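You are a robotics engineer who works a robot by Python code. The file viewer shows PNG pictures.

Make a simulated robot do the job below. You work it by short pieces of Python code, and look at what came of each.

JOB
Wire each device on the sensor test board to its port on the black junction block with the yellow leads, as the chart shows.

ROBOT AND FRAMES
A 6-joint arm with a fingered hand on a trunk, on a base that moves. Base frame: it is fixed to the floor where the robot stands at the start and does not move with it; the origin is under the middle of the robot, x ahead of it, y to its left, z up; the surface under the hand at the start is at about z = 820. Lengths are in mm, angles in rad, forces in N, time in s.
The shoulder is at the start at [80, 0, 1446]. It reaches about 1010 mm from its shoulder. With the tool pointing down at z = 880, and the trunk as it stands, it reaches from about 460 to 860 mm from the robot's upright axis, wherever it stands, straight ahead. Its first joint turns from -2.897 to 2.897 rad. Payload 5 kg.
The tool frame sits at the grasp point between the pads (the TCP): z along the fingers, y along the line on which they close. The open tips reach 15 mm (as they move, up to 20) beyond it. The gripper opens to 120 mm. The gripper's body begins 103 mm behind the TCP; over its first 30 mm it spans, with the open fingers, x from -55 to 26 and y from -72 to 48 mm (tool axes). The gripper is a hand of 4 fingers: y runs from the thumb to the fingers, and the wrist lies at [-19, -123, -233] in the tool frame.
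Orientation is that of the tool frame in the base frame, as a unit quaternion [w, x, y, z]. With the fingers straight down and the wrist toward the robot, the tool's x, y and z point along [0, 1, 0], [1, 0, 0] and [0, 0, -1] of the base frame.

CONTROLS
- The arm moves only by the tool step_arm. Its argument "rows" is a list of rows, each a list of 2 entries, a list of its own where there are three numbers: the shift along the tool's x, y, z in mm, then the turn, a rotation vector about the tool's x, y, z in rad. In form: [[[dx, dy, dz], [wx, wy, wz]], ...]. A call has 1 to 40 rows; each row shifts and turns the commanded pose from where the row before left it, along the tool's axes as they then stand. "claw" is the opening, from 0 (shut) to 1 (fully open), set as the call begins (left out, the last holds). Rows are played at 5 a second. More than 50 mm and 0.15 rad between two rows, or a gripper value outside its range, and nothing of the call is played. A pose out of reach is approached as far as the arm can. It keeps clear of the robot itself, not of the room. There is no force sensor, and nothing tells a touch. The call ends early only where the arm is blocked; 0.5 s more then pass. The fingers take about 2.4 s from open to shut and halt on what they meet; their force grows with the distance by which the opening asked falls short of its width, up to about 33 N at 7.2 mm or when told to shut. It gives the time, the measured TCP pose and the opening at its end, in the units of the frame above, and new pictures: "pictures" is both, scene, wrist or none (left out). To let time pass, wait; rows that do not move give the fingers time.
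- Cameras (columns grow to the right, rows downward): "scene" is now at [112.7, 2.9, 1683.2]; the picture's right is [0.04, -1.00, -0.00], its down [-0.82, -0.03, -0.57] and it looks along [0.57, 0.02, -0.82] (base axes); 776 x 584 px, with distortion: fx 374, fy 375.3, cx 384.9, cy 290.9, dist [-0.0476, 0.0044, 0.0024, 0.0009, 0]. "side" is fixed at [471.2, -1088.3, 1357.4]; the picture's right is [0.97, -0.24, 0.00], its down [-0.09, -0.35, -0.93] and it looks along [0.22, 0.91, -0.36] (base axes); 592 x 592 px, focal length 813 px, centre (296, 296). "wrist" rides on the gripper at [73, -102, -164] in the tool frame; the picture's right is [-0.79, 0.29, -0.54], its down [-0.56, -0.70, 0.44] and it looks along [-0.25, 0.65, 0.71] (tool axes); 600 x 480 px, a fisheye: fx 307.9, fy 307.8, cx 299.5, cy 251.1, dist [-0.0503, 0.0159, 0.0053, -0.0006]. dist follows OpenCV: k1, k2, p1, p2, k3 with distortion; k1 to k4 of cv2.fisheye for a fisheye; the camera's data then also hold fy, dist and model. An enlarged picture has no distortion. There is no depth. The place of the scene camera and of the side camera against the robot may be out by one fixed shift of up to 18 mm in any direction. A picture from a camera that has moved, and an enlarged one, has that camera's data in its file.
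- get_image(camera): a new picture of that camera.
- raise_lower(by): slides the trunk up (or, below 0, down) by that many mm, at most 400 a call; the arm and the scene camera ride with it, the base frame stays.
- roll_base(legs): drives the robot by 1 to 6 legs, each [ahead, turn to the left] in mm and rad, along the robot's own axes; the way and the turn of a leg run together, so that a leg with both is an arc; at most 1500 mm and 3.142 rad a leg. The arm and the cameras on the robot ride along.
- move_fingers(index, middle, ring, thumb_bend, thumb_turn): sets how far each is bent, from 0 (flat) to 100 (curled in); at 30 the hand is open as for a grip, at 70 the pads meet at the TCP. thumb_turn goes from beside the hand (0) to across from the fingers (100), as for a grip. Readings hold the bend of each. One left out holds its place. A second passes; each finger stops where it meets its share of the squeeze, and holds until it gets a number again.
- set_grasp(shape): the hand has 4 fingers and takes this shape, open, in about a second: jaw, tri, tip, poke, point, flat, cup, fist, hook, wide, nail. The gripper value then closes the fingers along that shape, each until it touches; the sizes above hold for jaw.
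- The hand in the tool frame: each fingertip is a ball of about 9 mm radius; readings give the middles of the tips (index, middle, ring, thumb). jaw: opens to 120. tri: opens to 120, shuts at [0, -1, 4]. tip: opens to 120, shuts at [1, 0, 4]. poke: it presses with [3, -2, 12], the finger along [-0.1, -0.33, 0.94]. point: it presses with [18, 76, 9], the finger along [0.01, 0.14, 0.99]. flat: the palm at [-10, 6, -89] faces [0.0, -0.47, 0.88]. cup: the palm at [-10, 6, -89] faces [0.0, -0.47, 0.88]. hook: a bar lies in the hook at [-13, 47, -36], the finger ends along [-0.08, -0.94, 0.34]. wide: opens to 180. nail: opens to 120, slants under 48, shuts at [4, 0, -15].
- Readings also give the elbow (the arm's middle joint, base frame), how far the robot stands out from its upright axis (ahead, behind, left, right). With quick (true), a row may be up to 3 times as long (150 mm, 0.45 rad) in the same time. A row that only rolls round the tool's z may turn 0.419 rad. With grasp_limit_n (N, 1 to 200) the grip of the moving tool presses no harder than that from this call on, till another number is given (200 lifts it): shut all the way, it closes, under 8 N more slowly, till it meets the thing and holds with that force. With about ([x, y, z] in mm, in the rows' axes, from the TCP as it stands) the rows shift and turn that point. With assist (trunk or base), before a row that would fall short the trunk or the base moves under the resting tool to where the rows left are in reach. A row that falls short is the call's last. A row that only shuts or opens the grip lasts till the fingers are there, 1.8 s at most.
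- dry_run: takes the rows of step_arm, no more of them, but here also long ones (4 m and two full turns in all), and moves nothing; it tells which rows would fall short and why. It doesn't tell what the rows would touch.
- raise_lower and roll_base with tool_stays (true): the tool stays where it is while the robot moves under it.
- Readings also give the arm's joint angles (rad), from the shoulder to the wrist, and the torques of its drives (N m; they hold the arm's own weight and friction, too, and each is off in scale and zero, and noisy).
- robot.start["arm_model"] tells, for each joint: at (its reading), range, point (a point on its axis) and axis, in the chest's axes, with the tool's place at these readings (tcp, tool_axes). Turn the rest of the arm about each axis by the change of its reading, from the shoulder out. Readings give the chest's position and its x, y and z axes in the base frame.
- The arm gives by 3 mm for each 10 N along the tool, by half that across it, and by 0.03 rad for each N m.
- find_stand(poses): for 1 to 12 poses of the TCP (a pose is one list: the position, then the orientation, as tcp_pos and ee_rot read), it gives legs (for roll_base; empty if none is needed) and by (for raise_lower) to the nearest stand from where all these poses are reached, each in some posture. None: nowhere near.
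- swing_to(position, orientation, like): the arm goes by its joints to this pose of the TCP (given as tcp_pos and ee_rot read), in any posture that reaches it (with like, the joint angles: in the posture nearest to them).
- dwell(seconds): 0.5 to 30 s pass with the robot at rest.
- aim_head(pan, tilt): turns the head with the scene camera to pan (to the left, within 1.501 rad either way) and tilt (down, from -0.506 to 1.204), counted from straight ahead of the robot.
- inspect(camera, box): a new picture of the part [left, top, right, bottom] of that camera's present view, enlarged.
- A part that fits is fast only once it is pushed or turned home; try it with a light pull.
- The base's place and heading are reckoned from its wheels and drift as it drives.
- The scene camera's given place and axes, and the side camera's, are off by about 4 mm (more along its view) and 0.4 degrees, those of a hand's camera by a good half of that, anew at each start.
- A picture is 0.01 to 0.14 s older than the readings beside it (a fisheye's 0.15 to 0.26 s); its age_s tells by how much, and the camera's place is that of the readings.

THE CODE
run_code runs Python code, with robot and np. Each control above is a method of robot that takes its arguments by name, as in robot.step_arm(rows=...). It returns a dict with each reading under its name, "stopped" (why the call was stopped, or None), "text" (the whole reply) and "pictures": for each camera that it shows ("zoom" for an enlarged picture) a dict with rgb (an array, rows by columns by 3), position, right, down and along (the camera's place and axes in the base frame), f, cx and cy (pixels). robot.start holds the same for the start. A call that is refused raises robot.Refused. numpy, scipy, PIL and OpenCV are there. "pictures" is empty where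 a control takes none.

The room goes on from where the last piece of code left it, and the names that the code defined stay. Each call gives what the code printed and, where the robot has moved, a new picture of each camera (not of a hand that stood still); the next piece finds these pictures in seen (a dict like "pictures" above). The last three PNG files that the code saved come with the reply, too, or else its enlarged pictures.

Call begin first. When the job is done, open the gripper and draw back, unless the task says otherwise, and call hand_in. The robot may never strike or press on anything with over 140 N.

Request:
begin()

```text
The code runs in /workdir/runs/start0.
time_s: 0.0
tcp_pos: [562.9, -156.9, 1057.7]
ee_rot: [0.0, 0.707, 0.707, 0.0]
opening: 119.6
shape: jaw
bend: [30.0, 30.0, 30.0, 30.0, 97.0]
fingertips: [[8.1, 68.1, 3.9], [-13.3, 68.3, 4.4], [-36.1, 69.2, 0.3], [0.0, -68.9, 1.9]]
joint angles: [0.457, 0.267, 0.0, 2.145, 0.278, -1.81, -0.309]
joint torques: [0.3, 17.49, -0.43, 7.29, 0.7, 1.32, 0.12]
elbow: [208.6, -63.7, 1064.2]
trunk travel left (down, up): [-725.0, 115.0]
robot x, y, heading: [2.7, -2.4, 0.002]
stands out: [654.0, 296.0, 338.0, 338.0]
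chest position: [-0.1, 0.2, 1446.5]
chest axes: [[1.0, 0.0, -0.0001], [0.0, 1.0, 0.0001], [0.0001, -0.0001, 1.0]]
head pan, tilt: [0.037, 0.967]
at 0 s; pictures: scene, wrist, side
```

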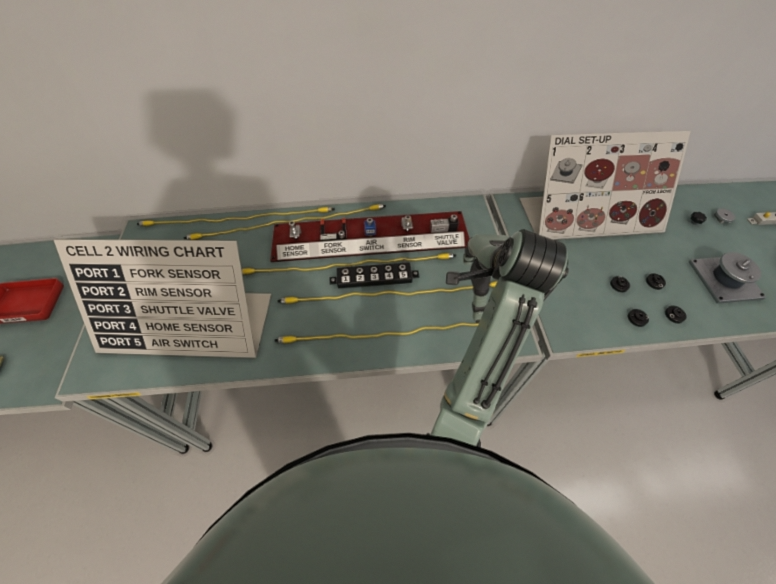

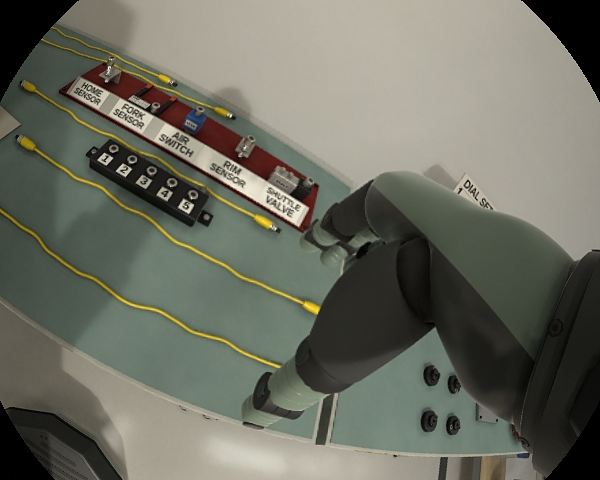

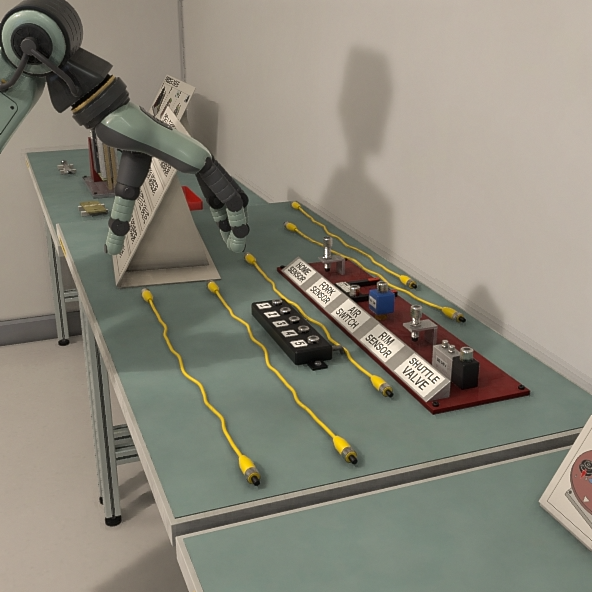

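```python
from PIL import Image
import cv2, json
print(robot.start.keys())
print(robot.start['arm_model'])
def save(im,name): Image.fromarray(im).save(name)
r=robot.inspect(camera='scene',box=[260,190,480,320]); save(r['pictures']['zoom']['rgb'],'a.png')
print({k:v for k,v in r['pictures']['zoom'].items() if k!='rgb'}, r['pictures']['zoom']['rgb'].shape)
r=robot.inspect(camera='side',box=[230,220,530,480]); save(r['pictures']['zoom']['rgb'],'b.png')
r=robot.inspect(camera='scene',box=[50,220,270,380]); save(r['pictures']['zoom']['rgb'],'c.png')
for c,p in robot.start['pictures'].items(): print(c,{k:v for k,v in p.items() if k!='rgb'})
```

```text
dict_keys(['stopped', 'text', 'time_s', 'tcp_pos', 'ee_rot', 'opening', 'shape', 'bend', 'fingertips', 'joint angles', 'joint torques', 'elbow', 'trunk travel left (down, up)', 'robot x, y, heading', 'stands out', 'chest position', 'chest axes', 'head pan, tilt', 'pictures', 'arm_model'])
{'at': [0.45815, 0.26669, 0.0, 2.14571, 0.27698, -1.80903, -0.3084], 'range': [[-2.86234, 2.86234], [-1.15192, 2.16421], [0.0, 0.0], [0.03491, 2.56563], [-2.86234, 2.86234], [-2.00713, 2.00713], [-3.00197, 3.00197]], 'point': [[79.9, 0.1, 105.1], [79.9, 0.1, 0.1], [108.8, -14.2, -117.7], [209.7, -63.9, -382.4], [300.5, -108.7, -327.1], [438.6, -176.8, -154.7], [480.7, -176.9, -210.6]], 'axis': [[0.0001, -0.0001, -1.0], [-0.4423, -0.8969, 0.0], [0.0, 0.0, 0.0], [-0.4423, -0.8969, 0.0], [0.5975, -0.2946, 0.7458], [-0.2425, -0.9529, -0.1821], [0.6017, -0.0005, -0.7987]], 'slides': [False, False, False, False, False, False, False], 'tcp': [561.5, -157.5, -387.8], 'tool_axes': [[0.0001, 1.0, -0.0005], [1.0, -0.0001, -0.0001], [-0.0001, -0.0005, -1.0]]}
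{'position': array([ 112.7,    2.9, 1683.2]), 'right': array([ 3.620e-02, -9.993e-01, -1.000e-04]), 'down': array([-0.8224, -0.0298, -0.5681]), 'along': array([ 0.5677,  0.0206, -0.823 ]), 'f': 1306.9, 'cx': 441.2, 'cy': 418.8, 'age_s': 0.079} (584, 776, 3)
scene {'position': array([ 112.7,    2.9, 1683.2]), 'right': array([ 3.620e-02, -9.993e-01, -1.000e-04]), 'down': array([-0.8224, -0.0298, -0.5681]), 'along': array([ 0.5677,  0.0206, -0.823 ]), 'f': 374.0, 'cx': 384.9, 'cy': 290.9, 'fy': 375.3, 'dist': array([-0.0476,  0.0044,  0.0024,  0.0009,  0.    ]), 'model': 'radial', 'age_s': 0.079}
wrist {'position': array([ 459.5,  -84.3, 1222.9]), 'right': array([ 0.2886, -0.7892,  0.542 ]), 'down': array([-0.7008, -0.5599, -0.442 ]), 'along': array([ 0.6523, -0.2523, -0.7147]), 'f': 307.9, 'cx': 299.5, 'cy': 251.1, 'fy': 307.8, 'dist': array([-0.0503,  0.0159,  0.0053, -0.0006]), 'model': 'fisheye', 'age_s': 0.226}
side {'position': array([  471.2, -1088.3,  1357.4]), 'right': array([ 0.9713, -0.2379,  0.    ]), 'down': array([-0.0864, -0.3526, -0.9318]), 'along': array([ 0.2217,  0.905 , -0.363 ]), 'f': 813.3, 'cx': 296.0, 'cy': 296.0, 'age_s': 0.076}
at 0 s; pictures: a.png, b.png, c.png
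```

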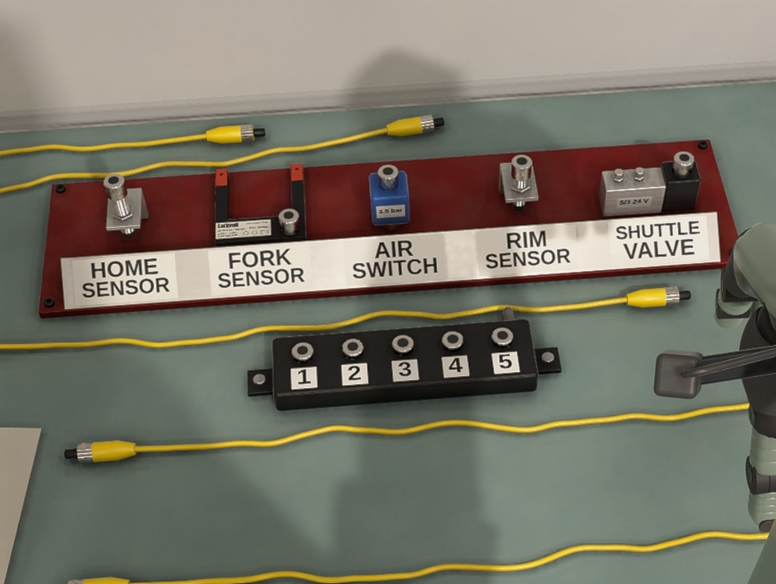

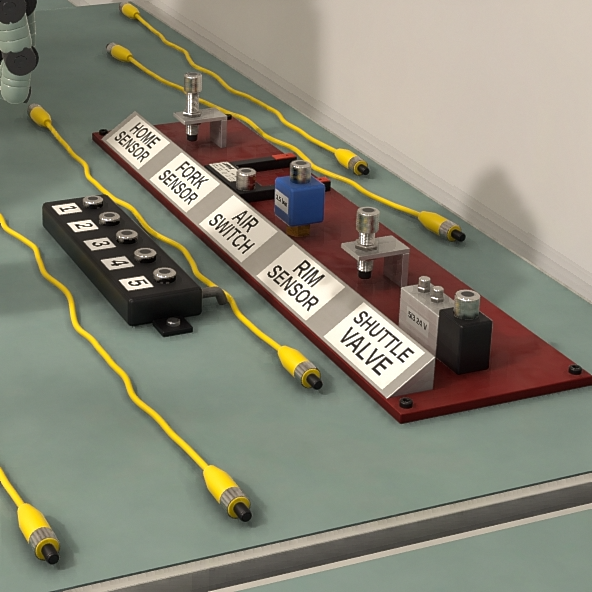

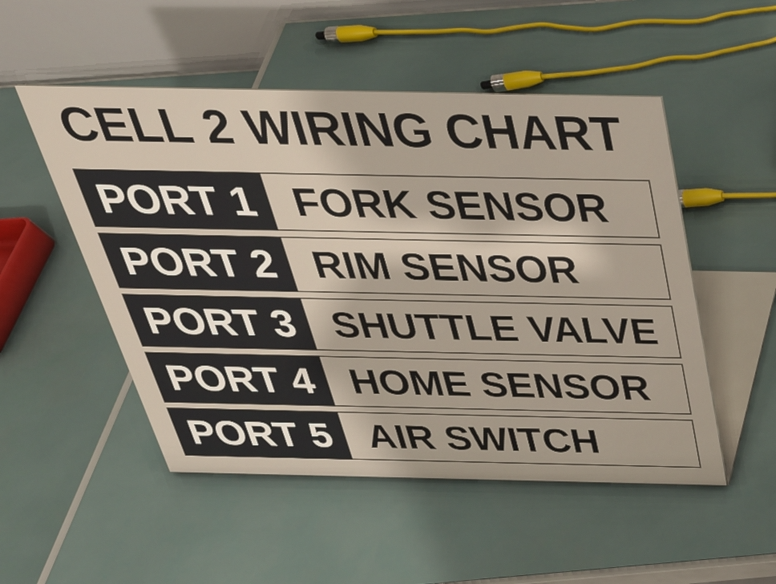

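```python
from scipy.spatial.transform import Rotation as Rot
np.set_printoptions(precision=2,suppress=True)
def ray(p,u,v):
    f=p['f']; fy=p.get('fy',f)
    K=np.array([[f,0,p['cx']],[0,fy,p['cy']],[0,0,1.]])
    pt=np.array([[[u,v]]],float)
    if p.get('model')=='fisheye': x,y=cv2.fisheye.undistortPoints(pt,K,np.array(p['dist'],float))[0,0]
    elif 'dist' in p: x,y=cv2.undistortPoints(pt,K,np.array(p['dist'],float))[0,0]
    else: x,y=(u-p['cx'])/f,(v-p['cy'])/fy
    d=x*np.array(p['right'])+y*np.array(p['down'])+np.array(p['along'])
    return np.array(p['position'],float),d/np.linalg.norm(d)
def proj(p,P):
    P=np.atleast_2d(np.array(P,float))-p['position']
    c=np.stack([P@p['right'],P@p['down'],P@p['along']],1)
    f=p['f']; fy=p.get('fy',f)
    K=np.array([[f,0,p['cx']],[0,fy,p['cy']],[0,0,1.]])
    if p.get('model')=='fisheye': o=cv2.fisheye.projectPoints(c[None],np.zeros(3),np.zeros(3),K,np.array(p['dist'],float))[0][0]
    elif 'dist' in p: o=cv2.projectPoints(c,np.zeros(3),np.zeros(3),K,np.array(p['dist'],float))[0][:,0]
    else: o=np.stack([c[:,0]/c[:,2]*f+p['cx'],c[:,1]/c[:,2]*fy+p['cy']],1)
    return o.squeeze()
def onz(p,u,v,z):
    o,d=ray(p,u,v); return o+d*(z-o[2])/d[2]
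def tri(*rays):
    A=np.zeros((3,3));b=np.zeros(3)
    for o,d in rays:
        M=np.eye(3)-np.outer(d,d);A+=M;b+=M@o
    P=np.linalg.solve(A,b)
    return P,np.array([np.linalg.norm(np.cross(P-o,d)) for o,d in rays])
def zoom(cam,box,name=None):
    p=robot.inspect(camera=cam,box=[int(round(b)) for b in box])['pictures']['zoom']
    if name: save(p['rgb'],name)
    return p
z1=zoom('side',[220,410,370,510],'a.png')
z2=zoom('side',[245,280,345,380],'b.png')
z3=zoom('wrist',[80,120,220,232],'c.png')
```

```text
at 0 s; pictures: a.png, b.png, c.png
```

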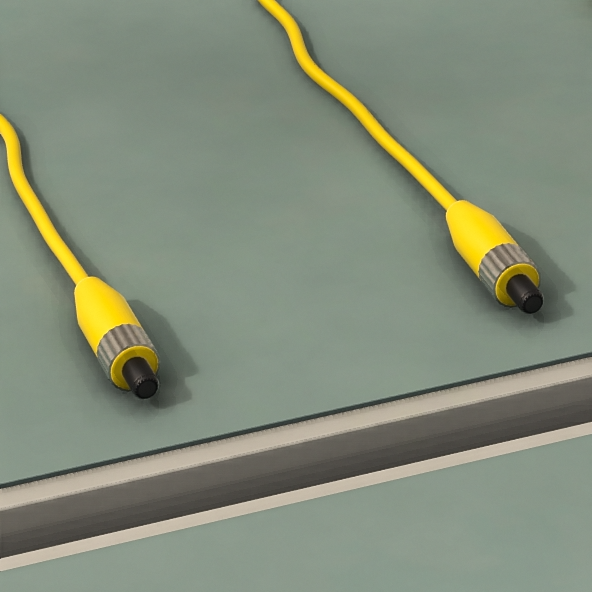

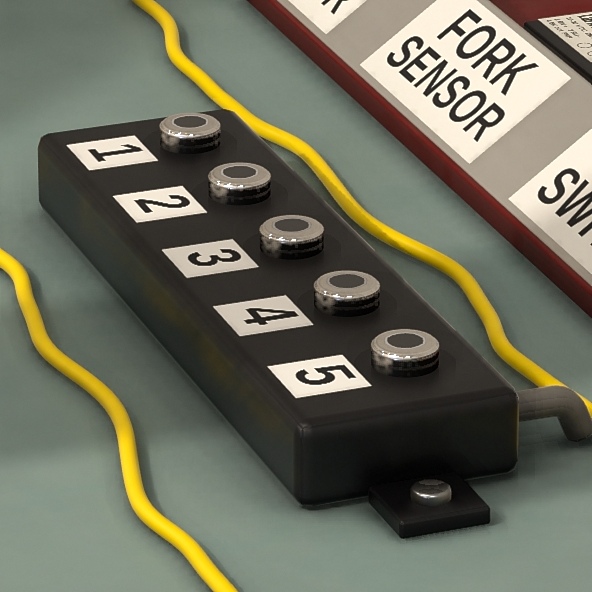

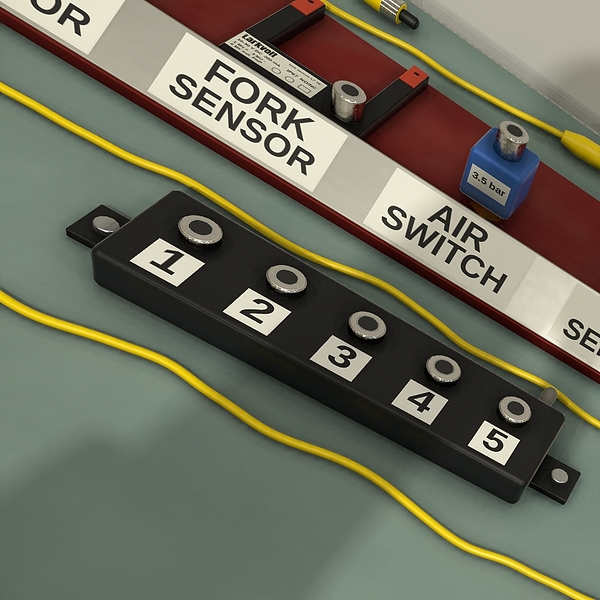

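```python
z4=zoom('scene',[320,245,430,305],'a.png')
ports_side=[(190,121),(239,171),(291,223),(347,280),(405,340)]
ports_w=[(200,227),(286,275),(367,323),(443,366),(515,406)]
for a,b in zip(ports_side,ports_w):
    print(tri(ray(z2,*a),ray(z3,*b)))
z5=zoom('wrist',[90,40,330,232],'b.png')
z6=zoom('side',[310,220,490,400],'c.png')
```

```text
(array([738.61, 133.12, 862.92]), array([0.49, 0.49]))
(array([744.07,  95.62, 862.3 ]), array([0.66, 0.66]))
(array([748.89,  57.  , 861.83]), array([0.14, 0.14]))
(array([754.6 ,  19.08, 860.77]), array([0.15, 0.15]))
(array([760.13, -19.19, 860.1 ]), array([0.42, 0.42]))
at 0 s; pictures: a.png, b.png, c.png
```

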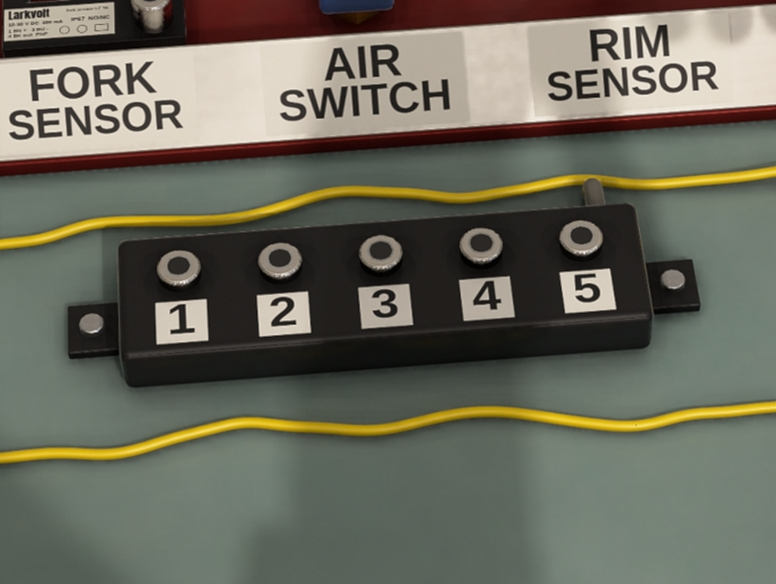

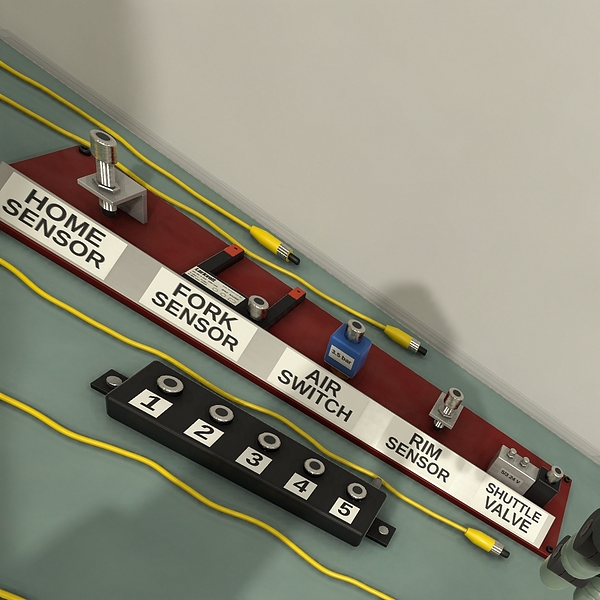

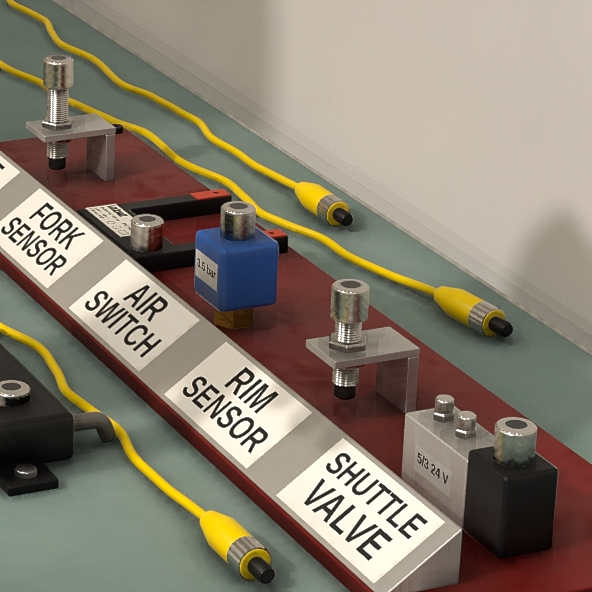

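```python
dev_s=[(58,59),(147,218),(238,206),(350,285),(516,425)]
dev_w=[(102,136),(259,301),(357,324),(455,393),(558,471)]
for a,b in zip(dev_s,dev_w): print(tri(ray(z6,*a),ray(z5,*b)))
print('tips')
for a,b in [((347,219),(297,261)),((506,329),(425,352)),((267,576),(507,555))]: print(tri(ray(z6,*a),ray(z5,*b)))
print('rear')
for a,b in [((297,187),(251,230)),((436,293),(386,330)),((205,514),(467,531))]: print(tri(ray(z6,*a),ray(z5,*b)))
S=robot.start['pictures']['scene']
z7=zoom('scene',[125,190,305,290],'a.png')
z8=zoom('scene',[260,270,500,360],'b.png')
z9=zoom('side',[120,180,340,400],'c.png')
```

```text
(array([868.45, 291.08, 912.26]), array([1.25, 1.25]))
(array([879.44, 157.75, 864.79]), array([1.36, 1.36]))
(array([899.27,  75.56, 899.25]), array([1.4, 1.4]))
(array([914.72, -32.12, 897.24]), array([2.48, 2.48]))
(array([ 933.41, -170.44,  887.56]), array([2.45, 2.45]))
tips
(array([1007.61,  197.5 ,  837.34]), array([2.25, 2.25]))
(array([1027.95,   36.01,  835.88]), array([2.51, 2.51]))
(array([ 826.9 , -173.31,  834.04]), array([0.86, 0.86]))
rear
(array([996.16, 245.33, 840.  ]), array([2.47, 2.47]))
(array([1010.33,   82.69,  838.13]), array([2.83, 2.83]))
(array([ 817.18, -122.69,  838.63]), array([0.85, 0.85]))
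at 0 s; pictures: a.png, b.png, c.png
```

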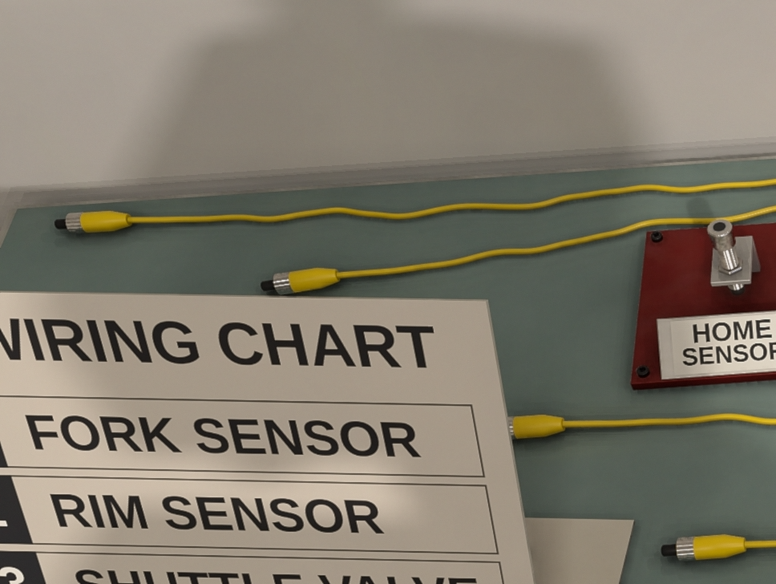

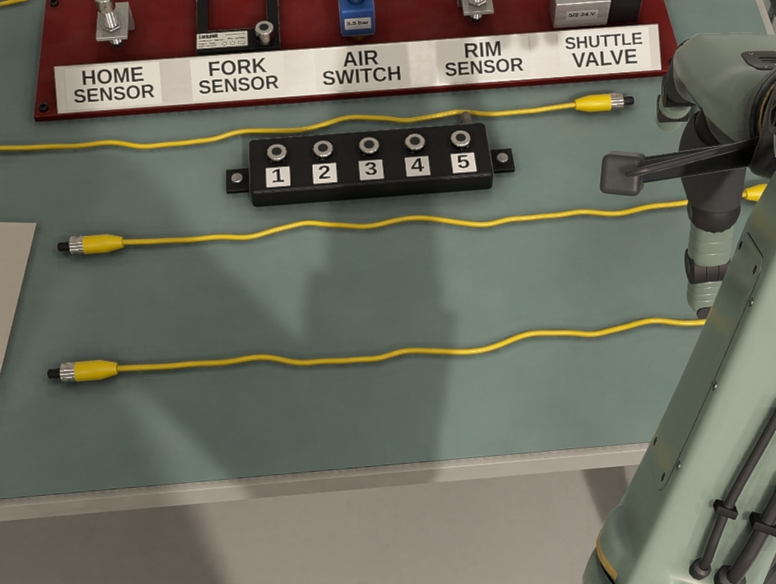

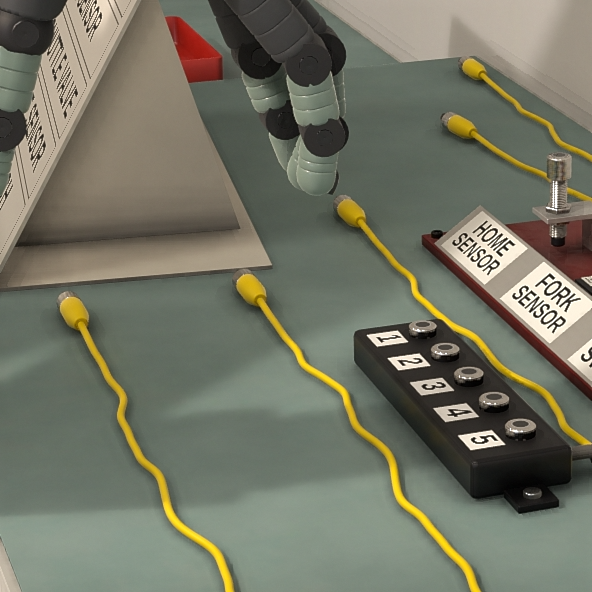

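```python
import time
S=robot.start['pictures']['scene']; SD=robot.start['pictures']['side']; W0=robot.start['pictures']['wrist']
for n,a,b in [('front right corner',(549,355),(172,521)),('chart base far right',(270,294),(220,277)),('chart front right',(256,358),(116,287)),('chart top right',(236,240),(165,108)),('board front right',(465,246),(433,411))]:
    print(n,tri(ray(S,*a),ray(SD,*b)))
for n,a in [('front left',(56,397)),('front mid',(300,378)),('back left',(128,221)),('back right',(484,195)),('chart fl',(96,353))]: print(n,onz(S,*a,822))
for n,p,a in [('A L',z8,(48,374)),('A L r',z8,(118,369)),('B L',z8,(58,246)),('B L r',z8,(123,241)),('C R',z8,(633,99)),('C L r',z7,(565,425)),('D L',z7,(261,287)),('D L r',z7,(340,275)),('E L',z7,(55,225)),('E L r',z7,(130,220))]: print(n,onz(p,*a,830))
for n,a in [('A R',(147,388)),('B R',(532,302))]: print(n,onz(z1,*a,834))
AM=robot.start['arm_model']
Q0=np.array(AM['at']);PT=np.array(AM['point']);AX=np.array(AM['axis']);RG=np.array(AM['range'])
R0=np.array(AM['tool_axes']).T; T0=np.array(AM['tcp'])
def fk(q,full=False):
    R=np.eye(3);t=np.zeros(3);pts=[]
    for i in range(7):
        pts.append(R@PT[i]+t)
        if i==2: continue
        Ri=Rot.from_rotvec(AX[i]/np.linalg.norm(AX[i])*(q[i]-Q0[i])).as_matrix()
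        t=R@(PT[i]-Ri@PT[i])+t; R=R@Ri
    if full: return R@T0+t,R@R0,np.array(pts)
    return R@T0+t,R@R0
print(fk(Q0))
print(robot.dry_run(rows=[[[0,0,100],[0,0,0]]]))
```

```text
front right corner (array([ 514.46, -386.89,  842.39]), array([2.14, 2.14]))
chart base far right (array([674.44, 339.17, 836.98]), array([0.45, 0.45]))
chart front right (array([483.91, 333.91, 836.52]), array([1.53, 1.53]))
chart top right (array([ 586.15,  305.58, 1155.74]), array([1.31, 1.31]))
board front right (array([ 873.78, -212.71,  827.6 ]), array([2.45, 2.45]))
front left [368.76 811.64 822.  ]
front mid [444.44 220.7  822.  ]
back left [958.28 886.29 822.  ]
back right [1117.33 -300.42  822.  ]
chart fl [487.44 764.09 822.  ]
A L [538.03 299.87 830.  ]
A L r [544.41 245.39 830.  ]
B L [658.15 316.07 830.  ]
B L r [665.18 261.93 830.  ]
C R [ 838.21 -182.02  830.  ]
C L r [758.52 404.17 830.  ]
D L [879.07 660.97 830.  ]
D L r [893.19 606.03 830.  ]
E L [936.85 841.47 830.  ]
E L r [944.22 785.99 830.  ]
A R [ 612.13 -331.59  834.  ]
B R [ 731.03 -315.48  834.  ]
(array([ 561.5, -157.5, -387.8]), array([[ 0.,  1., -0.],
       [ 1., -0., -0.],
       [-0., -0., -1.]]))
{'stopped': None, 'text': 'every row is in reach\nfingertips at the last pose, as now bent (base frame): [[630.0, -150.0, 954.0], [631.0, -172.0, 953.0], [631.0, -194.0, 958.0], [493.0, -158.0, 956.0]]', 'every row is in reach': '', 'fingertips at the last pose, as now bent (base frame)': [[630.0, -150.0, 954.0], [631.0, -172.0, 953.0], [631.0, -194.0, 958.0], [493.0, -158.0, 956.0]], 'pictures': {}}
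at 0 s; pictures: scene, wrist, side
```

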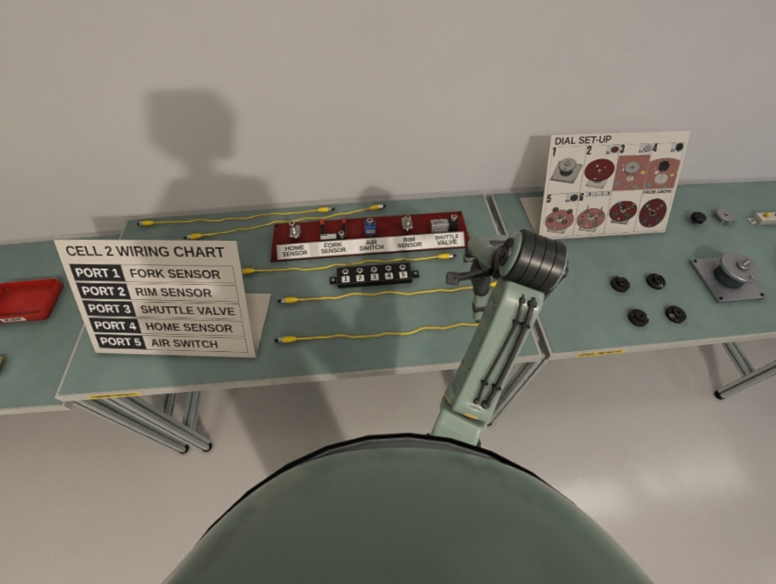

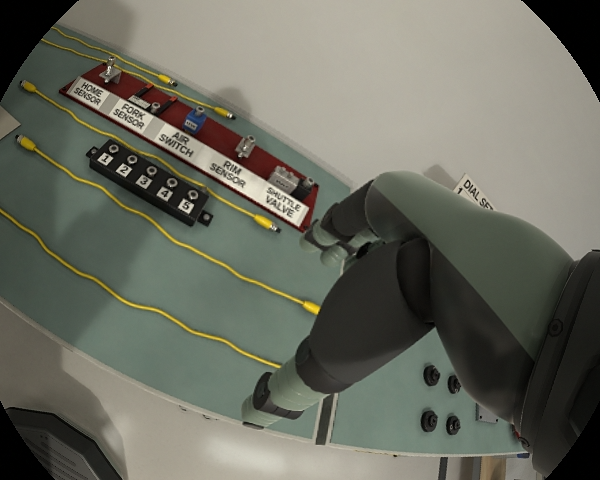

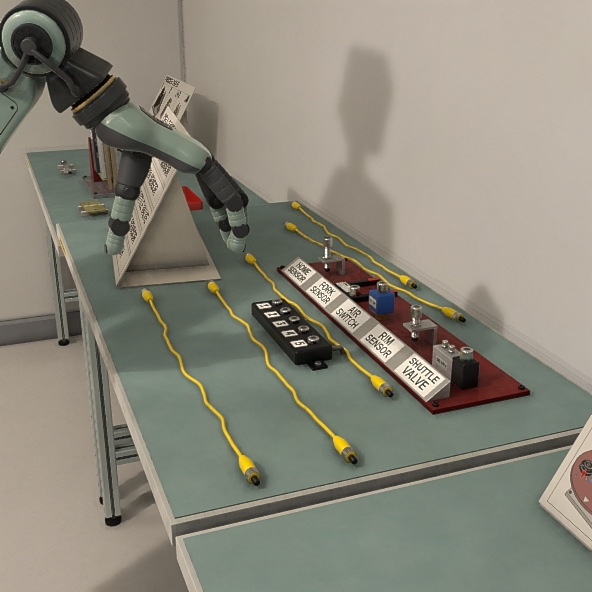

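```python
ST=dict(robot.start)
def upd(r):
    for k,v in r.items():
        if k not in('pictures',): ST[k]=v
    if r.get('stopped'): print('STOPPED:',r['stopped'])
    return r
def q2R(q): return Rot.from_quat([q[1],q[2],q[3],q[0]]).as_matrix()
def R2q(R):
    x,y,z,w=Rot.from_matrix(R).as_quat(); return [float(w),float(x),float(y),float(z)]
def pose(): return np.array(ST['tcp_pos'],float),q2R(ST['ee_rot'])
def mkrows(p0,R0_,p1,R1,step=30,astep=0.1):
    rv=Rot.from_matrix(R0_.T@R1).as_rotvec()
    n=int(max(1,np.ceil(np.linalg.norm(p1-p0)/step),np.ceil(np.linalg.norm(rv)/astep)))
    rows=[];R=R0_.copy();dR=Rot.from_rotvec(rv/n).as_matrix()
    for i in range(n):
        rows.append([(R.T@((p1-p0)/n)).tolist(),(rv/n).tolist()]);R=R@dR
    return rows
def goto(p=None,R=None,step=30,astep=0.1,dry=False,**kw):
    p0,Rc=pose()
    p=p0 if p is None else np.array(p,float); R=Rc if R is None else R
    rows=mkrows(p0,Rc,p,R,step,astep)
    if dry: return robot.dry_run(rows=rows[:40])['text']
    for i in range(0,len(rows),40):
        r=upd(robot.step_arm(rows=rows[i:i+40],**kw))
        if r.get('stopped'): break
    return r
def show():
    p,R=pose(); print('t',ST['time_s'],'tcp',p,'z',R[:,2],'y',R[:,1],'open',ST['opening'],'bend',ST['bend'],'\n q',ST['joint angles'],'tips',ST['fingertips'],'\n base',ST['robot x, y, heading'],'chest',ST['chest position'],'elbow',ST['elbow'])
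for sh in ['tri','nail','tip']:
    r=upd(robot.set_grasp(shape=sh)); print(sh,r['bend'],r['fingertips'])
    for c in [0.4,0.25,0.13]:
        r=upd(robot.step_arm(rows=[[[0,0,0],[0,0,0]]],claw=c)); print(c,r['opening'],r['bend'],r['fingertips'])
    a=zoom('side',[60,70,280,290])['rgb']; b=robot.get_image(camera='wrist')['pictures']['wrist']['rgb']
    save(np.hstack([a[:480],b]),sh+'.png')
print(r['text'])
```

```text
tri [31.0, 30.0, 94.0, 30.0, 97.0] [[10.9, 68.0, 3.4], [-10.8, 69.6, 5.3], [-32.5, -7.8, -63.2], [-0.3, -70.5, 2.4]]
0.4 48.4 [54.0, 54.0, 95.0, 54.0, 100.0] [[10.5, 33.0, 4.9], [-12.3, 33.3, 5.6], [-33.2, -8.4, -65.2], [-0.4, -34.1, 3.3]]
0.25 28.9 [60.0, 61.0, 95.0, 61.0, 100.0] [[11.9, 23.9, 5.5], [-10.7, 22.6, 4.2], [-33.2, -8.0, -66.4], [0.0, -23.5, 2.7]]
0.13 15.8 [65.0, 65.0, 95.0, 65.0, 100.0] [[11.6, 17.1, 3.7], [-11.6, 17.2, 5.6], [-33.5, -8.6, -65.9], [0.1, -16.9, 3.7]]
nail [32.0, 91.0, 95.0, 35.0, 98.0] [[1.0, 64.2, 4.8], [-12.6, -5.0, -50.8], [-32.6, -7.7, -66.0], [0.6, -67.6, 1.8]]
0.4 49.3 [63.0, 93.0, 95.0, 42.0, 100.0] [[2.4, 33.4, -14.8], [-12.2, -3.8, -54.9], [-32.6, -7.7, -66.0], [2.1, -34.2, -17.0]]
0.25 30.9 [71.0, 93.0, 95.0, 48.0, 100.0] [[3.9, 23.5, -15.0], [-12.2, -3.8, -54.9], [-32.6, -7.7, -66.0], [2.9, -25.9, -16.4]]
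0.13 15.5 [73.0, 93.0, 95.0, 48.0, 100.0] [[5.1, 17.0, -14.7], [-11.9, -4.0, -55.4], [-32.8, -8.6, -64.7], [2.7, -18.3, -16.7]]
tip [30.0, 93.0, 95.0, 34.0, 97.0] [[0.0, 69.5, 2.6], [-11.9, -4.0, -55.4], [-32.8, -8.6, -64.7], [1.1, -67.5, 3.5]]
0.4 39.6 [59.0, 93.0, 95.0, 57.0, 100.0] [[1.0, 25.3, 4.1], [-11.9, -4.0, -55.4], [-33.0, -7.5, -66.0], [1.9, -26.6, 2.2]]
0.25 29.9 [59.0, 93.0, 95.0, 61.0, 100.0] [[1.4, 23.8, 4.4], [-10.6, -3.9, -55.9], [-33.0, -7.5, -66.0], [0.1, -23.5, 3.0]]
0.13 13.6 [71.0, 94.0, 96.0, 66.0, 100.0] [[2.9, 8.7, 3.1], [-12.0, -4.4, -57.9], [-33.3, -8.5, -68.4], [1.2, -9.1, 1.7]]
time_s: 16.4
tcp_pos: [562.8, -156.9, 1057.7]
ee_rot: [0.0, 0.707, 0.707, 0.0]
opening: 13.6
shape: tip
bend: [71.0, 94.0, 96.0, 66.0, 100.0]
fingertips: [[2.9, 8.7, 3.1], [-12.0, -4.4, -57.9], [-33.3, -8.5, -68.4], [1.2, -9.1, 1.7]]
joint angles: [0.457, 0.267, 0.0, 2.145, 0.278, -1.81, -0.309]
joint torques: [-0.11, 17.83, -0.84, 7.47, 0.67, 1.22, 0.09]
elbow: [208.6, -63.7, 1064.2]
joints allow a turn about the tool's z of: [1.222, -0.698]
trunk travel left (down, up): [-725.0, 115.0]
robot x, y, heading: [2.7, -2.4, 0.002]
stands out: [613.0, 296.0, 338.0, 338.0]
chest position: [-0.1, 0.2, 1446.5]
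chest axes: [[1.0, 0.0, 0.0], [0.0, 1.0, 0.0001], [0.0, -0.0001, 1.0]]
head pan, tilt: [0.037, 0.967]
at 16 s; pictures: scene, wrist, side, tri.png, nail.png, tip.png
```

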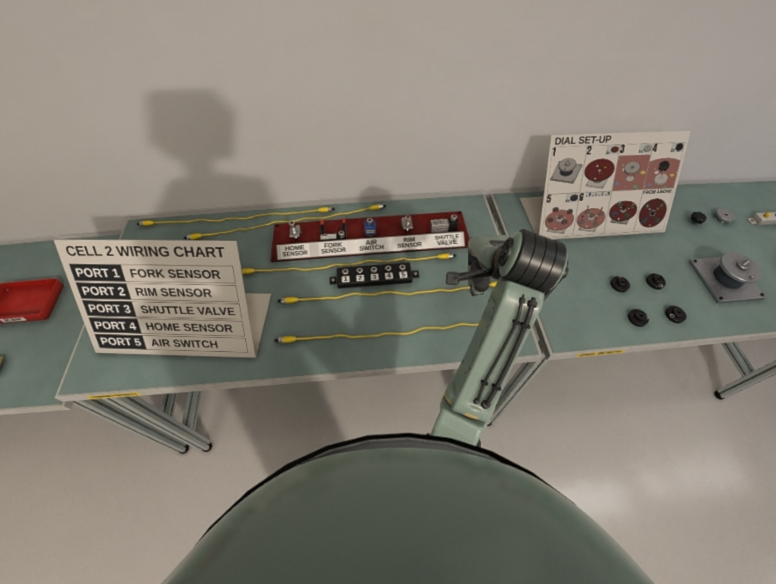

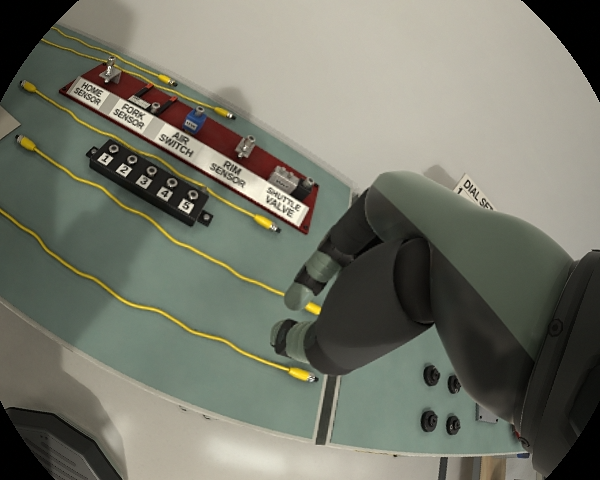

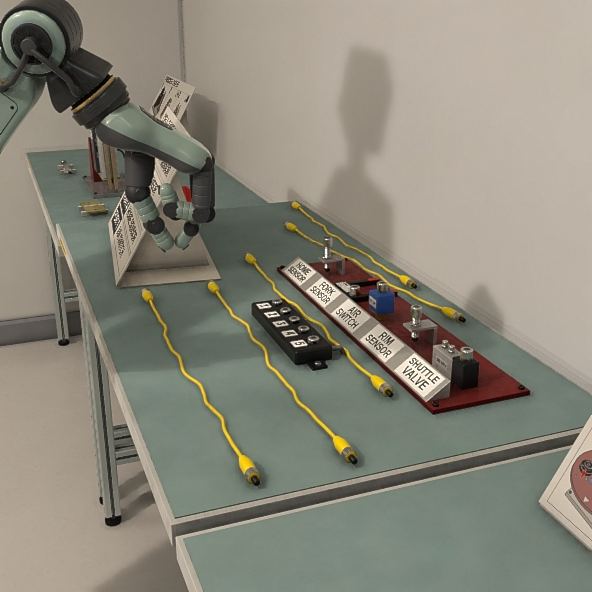

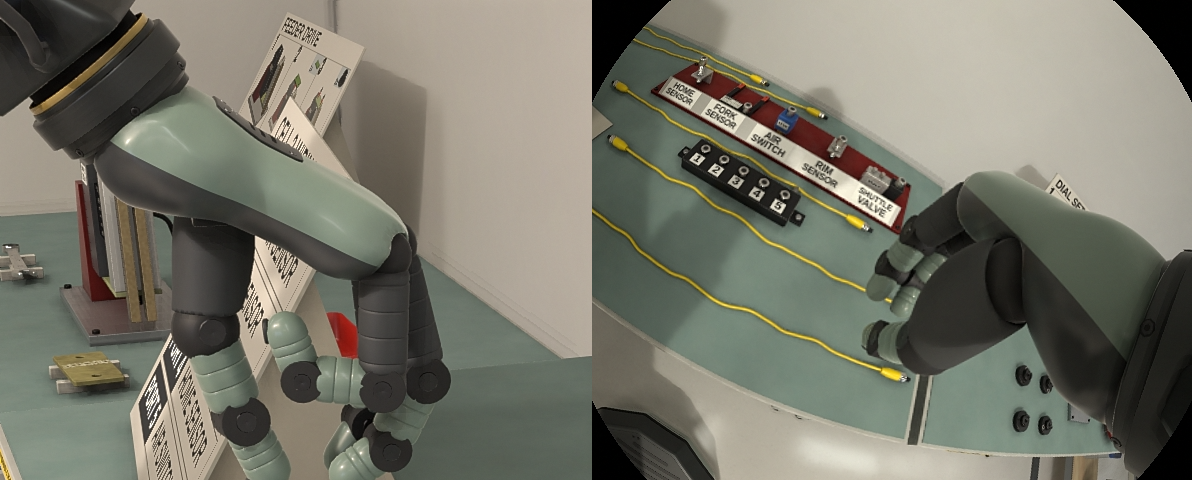

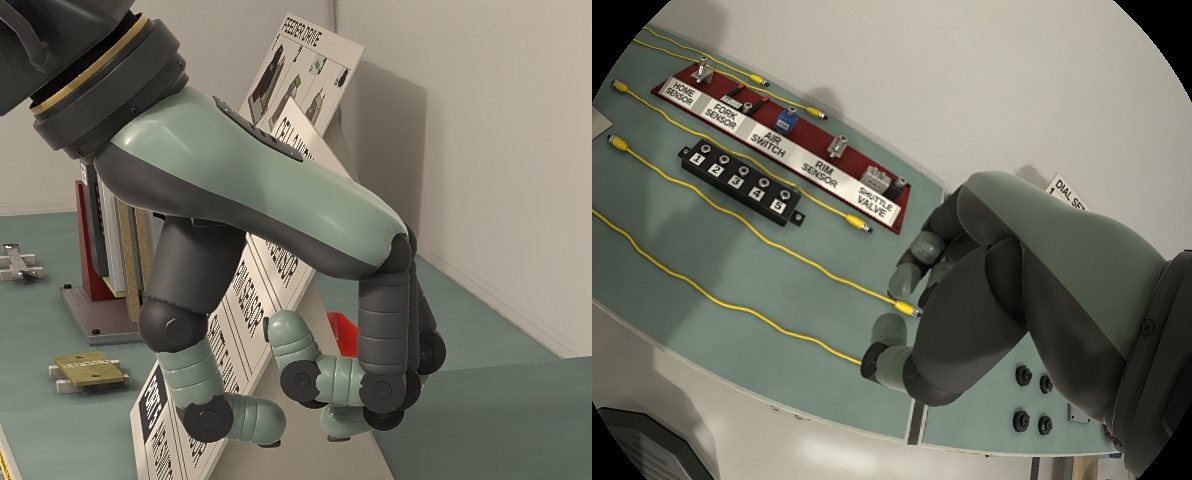

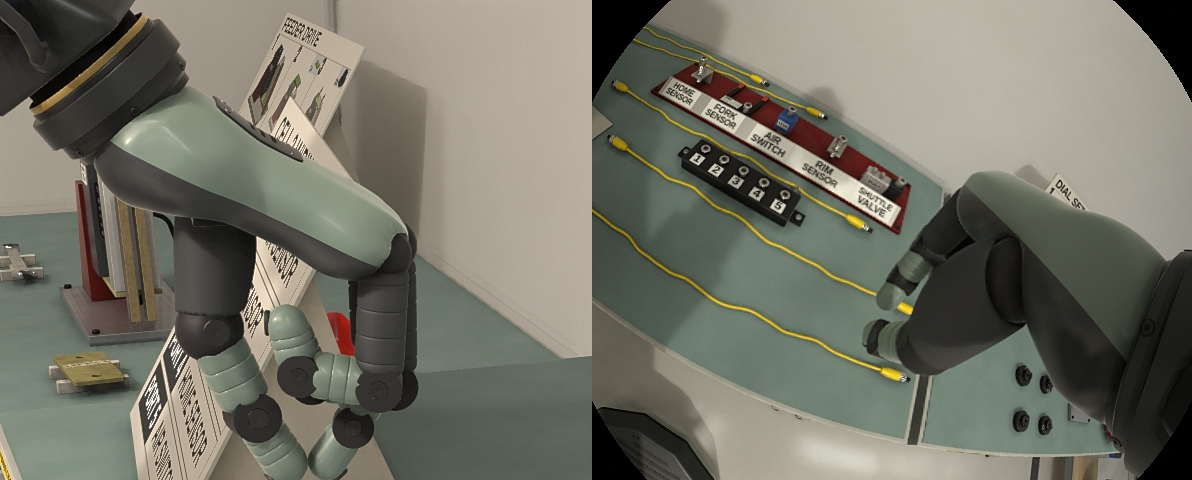

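```python
from scipy.optimize import least_squares
IDX=[0,1,3,4,5,6]
def rotm(a,t):
    K=np.array([[0,-a[2],a[1]],[a[2],0,-a[0]],[-a[1],a[0],0]]); return np.eye(3)+np.sin(t)*K+(1-np.cos(t))*K@K
AXn=np.array([a/np.linalg.norm(a) if np.linalg.norm(a)>0 else a for a in AX])
def fkJ(q):
    R=np.eye(3);t=np.zeros(3);pts=[];axs=[]
    for i in IDX:
        pts.append(R@PT[i]+t);axs.append(R@AXn[i])
        Ri=rotm(AXn[i],q[i]-Q0[i]); t=R@(PT[i]-Ri@PT[i])+t; R=R@Ri
    p=R@T0+t;pts=np.array(pts);axs=np.array(axs)
    return p,R@R0,np.vstack([np.cross(axs,p-pts).T,300*axs.T]),pts
def ik(p,R,chest,hd,q):
    Rz=rotm([0,0,1],hd); p=Rz.T@(np.array(p,float)-chest); R=Rz.T@R; q=np.array(q,float)
    for it in range(60):
        pp,RR,J,pts=fkJ(q); e=np.r_[p-pp,300*Rot.from_matrix(R@RR.T).as_rotvec()]
        if np.linalg.norm(e)<0.3: return q,(Rz@pts.T).T+chest
        d=J.T@np.linalg.solve(J@J.T+100*np.eye(6),e); d*=min(1,0.4/np.abs(d).max())
        q[IDX]+=d; q=np.clip(q,RG[:,0],RG[:,1])
    return None,None
SEEDS=[Q0]+[np.array([0,0.6,0,1.2,a,b,c]) for a,b,c in [(0,-1.2,2),(0,-1.2,-2),(1.2,-1.2,0),(-1.2,-1.2,0),(1.2,-1.2,2),(-1.2,-1.2,-2),(1.2,-1.2,-2),(-1.2,-1.2,2)]]
def ikany(p,R,chest,hd=0):
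    for s in SEEDS:
        q,pts=ik(p,R,chest,hd,s)
        if q is not None and q[5]<0: return q,pts
    return None,None
def Rh(yaw,tilt):
    # yaw (deg): heading of tool y in base; tilt>0: -x side down (tool z leans toward +x side)
    Rs=np.array([[0,1,0],[1,0,0],[0,0,-1.]])
    return rotm([0,0,1],np.radians(yaw))@Rs@rotm([0,1,0],np.radians(tilt))
print(Rh(0,35))
def scan(name,p,tilt,chest,yaws=range(-180,181,20)):
    s=''
    for y in yaws:
        q,pts=ikany(p,Rh(y+8,tilt),np.array(chest,float)); s+= '#' if q is not None else '.'
    print(f'{name:10s}',s)
for chest in [(110,0,1550),(110,0,1400),(110,0,1250)]:
    print(chest,'          -180     0        180')
    scan('pick A R',(608,-305,832),35,chest);scan('pick A L',(542,272,832),35,chest);scan('pick mid',(640,0,832),35,chest);scan('pick E',(1002,220,832),0,chest)
    scan('ins P3',(749,57,890),-55,chest);scan('ins home',(868,291,942),-55,chest);scan('ins shut',(933,-170,917),-55,chest)
```

```text
[[ 0.    1.    0.  ]
 [ 0.82  0.    0.57]
 [ 0.57  0.   -0.82]]
(110, 0, 1550)           -180     0        180
pick A R   .########..........
pick A L   ...#.#########.....
pick mid   .#.#########.......
pick E     ...................
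ins P3     ........#######....
ins home   ...........####....
ins shut   ..........###......
(110, 0, 1400)           -180     0        180
pick A R   ###########.......#
pick A L   .....##########....
pick mid   ...##########......
pick E     ...................
ins P3     .......###########.
ins home   ..........######...
ins shut   ........######.....
(110, 0, 1250)           -180     0        180
pick A R   ..########.........
pick A L   ......#######......
pick mid   ....#######........
pick E     ........###........
ins P3     .......#########...
ins home   .........########..
ins shut   ........#######....
at 16 s; pictures: none, as the robot has not moved
```

```python
print(onz(W0,60,410,300),onz(W0,100,440,300),onz(W0,120,475,300))
for i in range(3):
    r=upd(robot.step_arm(rows=[[[0,0,0],[0,0,0]]]*2)); print(r['opening'],r['fingertips'])
r=upd(robot.roll_base(legs=[[130,0]])); show()
```

```text
[325.95  48.51 300.  ] [316.2  -87.87 300.  ] [ 248.39 -177.77  300.  ]
14.5 [[1.8, 16.3, 4.3], [-12.2, -4.5, -55.9], [-33.4, -8.3, -65.2], [-0.3, -18.0, 4.3]]
14.5 [[1.8, 16.3, 4.3], [-12.2, -4.5, -55.9], [-33.4, -8.3, -65.2], [-0.3, -18.0, 4.3]]
14.5 [[1.8, 16.3, 4.3], [-12.2, -4.5, -55.9], [-33.4, -8.3, -65.2], [-0.3, -18.0, 4.3]]
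t 19.7 tcp [ 694.2 -158.2 1057. ] z [-0.  0. -1.] y [ 1. -0. -0.] open 14.6 bend [64.0, 93.0, 95.0, 65.0, 100.0] 
 q [0.457, 0.267, 0.0, 2.145, 0.278, -1.808, -0.309] tips [[1.8, 16.3, 4.3], [-12.2, -4.5, -55.9], [-33.4, -8.3, -65.2], [-0.3, -18.0, 4.3]] 
 base [131.4, 1.8, -0.004] chest [132.6, 0.1, 1444.8] elbow [340.1, -64.5, 1063.6]
at 20 s; pictures: scene, wrist, side
```

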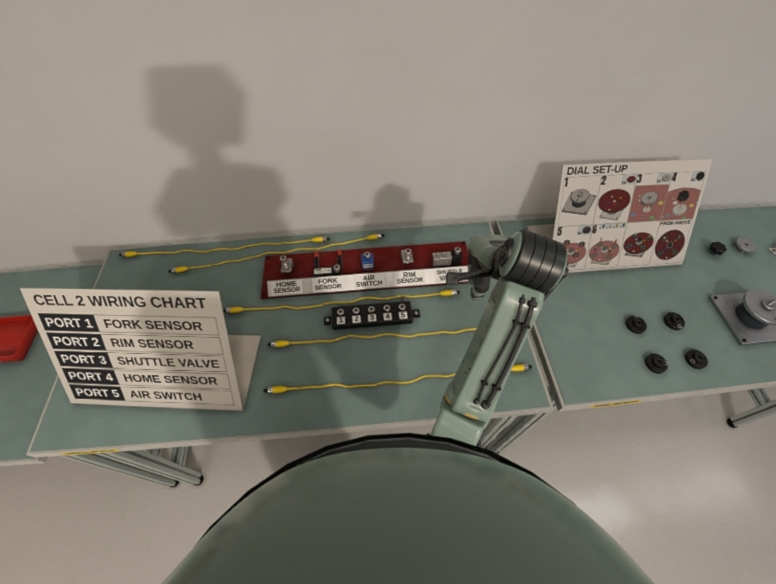

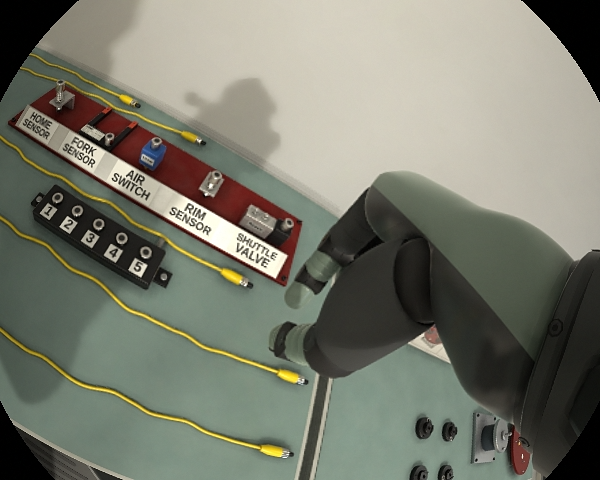

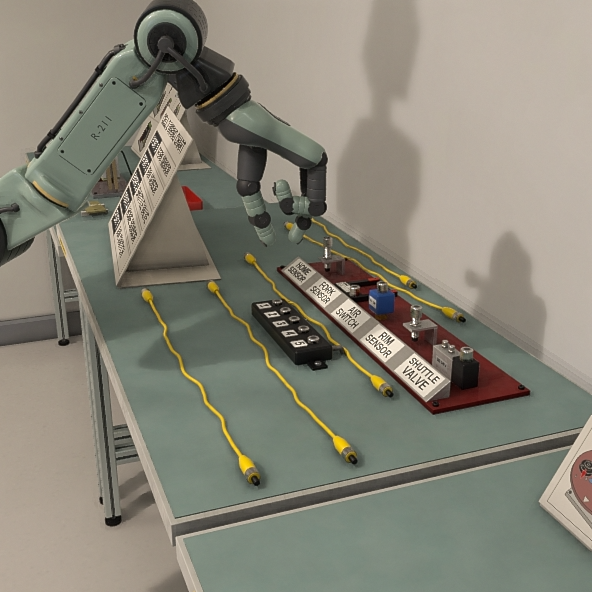

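```python
from scipy import ndimage as ndi
SOCK={'1':(738.6,133.1,857),'2':(744,95.6,857),'3':(748.9,57,857),'4':(754.6,19,857),'5':(760.1,-19.2,857),
 'home':(868.4,291,908),'fork':(879.4,157.7,861),'air':(899.3,75.6,895),'rim':(914.7,-32,894),'shut':(933.4,-170.4,884)}
SOCK={k:np.array(v,float) for k,v in SOCK.items()}
SIZE={'scene':(776,584),'side':(592,592),'wrist':(600,480)}
def full(cam): return robot.get_image(camera=cam)['pictures'][cam]
def zoomat(cam,P,half,pic=None,name=None):
    pic=pic or full(cam); u,v=proj(pic,P); w,h=SIZE[cam]
    if not(0<=u<w and 0<=v<h): return None
    u=np.clip(u,half,w-half);v=np.clip(v,half,h-half)
    return zoom(cam,[u-half,v-half,u+half,v+half],name)
def ortho(p,C,half=16,res=0.2,ex=(0,-1,0),ey=(-1,0,0),half2=None):
    g=np.arange(-half,half+1e-6,res); g2=g if half2 is None else np.arange(-half2,half2+1e-6,res); a,b=np.meshgrid(g,g2)
    P=np.array(C)+a[...,None]*np.array(ex)+b[...,None]*np.array(ey)
    uv=proj(p,P.reshape(-1,3)).reshape(len(g2),len(g),2).astype(np.float32)
    return cv2.remap(p['rgb'],uv[...,0],uv[...,1],cv2.INTER_CUBIC),P
def findhole(p,C,half=18,rad=4.3):
    im,P=ortho(p,C,half); g=np.sqrt(cv2.GaussianBlur(im.astype(np.float32).mean(2),(0,0),1.0))
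    gy,gx=np.gradient(g); n=int(rad/0.2)+6; yy,xx=np.mgrid[-n:n+1,-n:n+1]; rr=np.hypot(xx,yy)+1e-6
    m=np.hypot(gx,gy); s=1/(m+0.15); gx*=s;gy*=s
    w=np.exp(-((rr-rad/0.2)/1.8)**2/2); w/=w.sum()
    sc=cv2.filter2D(gx,-1,(w*xx/rr).astype(np.float32))+cv2.filter2D(gy,-1,(w*yy/rr).astype(np.float32))
    sc[:n]=0;sc[-n:]=0;sc[:,:n]=0;sc[:,-n:]=0
    i,j=np.unravel_index(sc.argmax(),sc.shape); im=im.copy(); cv2.circle(im,(int(j),int(i)),int(rad/0.2),(255,0,0),1)
    return P[i,j],sc.max(),im
OBS=[]
def survey(cam,keys=None):
    pic=full(cam); ims=[]; p,R=pose()
    for k in SOCK:
        z=zoomat(cam,SOCK[k],50,pic) if (keys is None or k in keys) else None
        if z is None: ims.append(np.zeros((181,181,3),np.uint8)); continue
        P,s,im=findhole(z,SOCK[k]); cv2.putText(im,f'{k} {s:.2f}',(2,14),0,0.5,(0,255,0),1); ims.append(im)
        OBS.append(dict(cam=cam,k=k,P=P,s=s,o=np.array(z['position']),p=p,R=R,t=ST['time_s'],z=z))
    return np.hstack(ims)
rows=[survey('wrist'),survey('scene'),survey('side')]
goto((780,0,1000),Rh(8,0)); robot.dwell(seconds=0.5); rows.append(survey('wrist'))
save(np.vstack(rows),'a.png'); show()
```

```text
t 21.5 tcp [ 778.9    0.6 1002.3] z [ 0.   -0.01 -1.  ] y [0.99 0.13 0.  ] open 14.6 bend [64.0, 93.0, 95.0, 65.0, 100.0] 
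 q [0.075, 0.286, 0.0, 1.915, 0.124, -1.562, -0.173] tips [[1.8, 16.3, 4.3], [-12.2, -4.5, -55.9], [-33.4, -8.3, -65.2], [-0.3, -18.0, 4.3]] 
 base [131.2, 1.8, -0.004] chest [131.4, 0.6, 1445.6] elbow [360.9, -9.9, 1066.7]
at 22 s; pictures: scene, wrist, side, a.png
```

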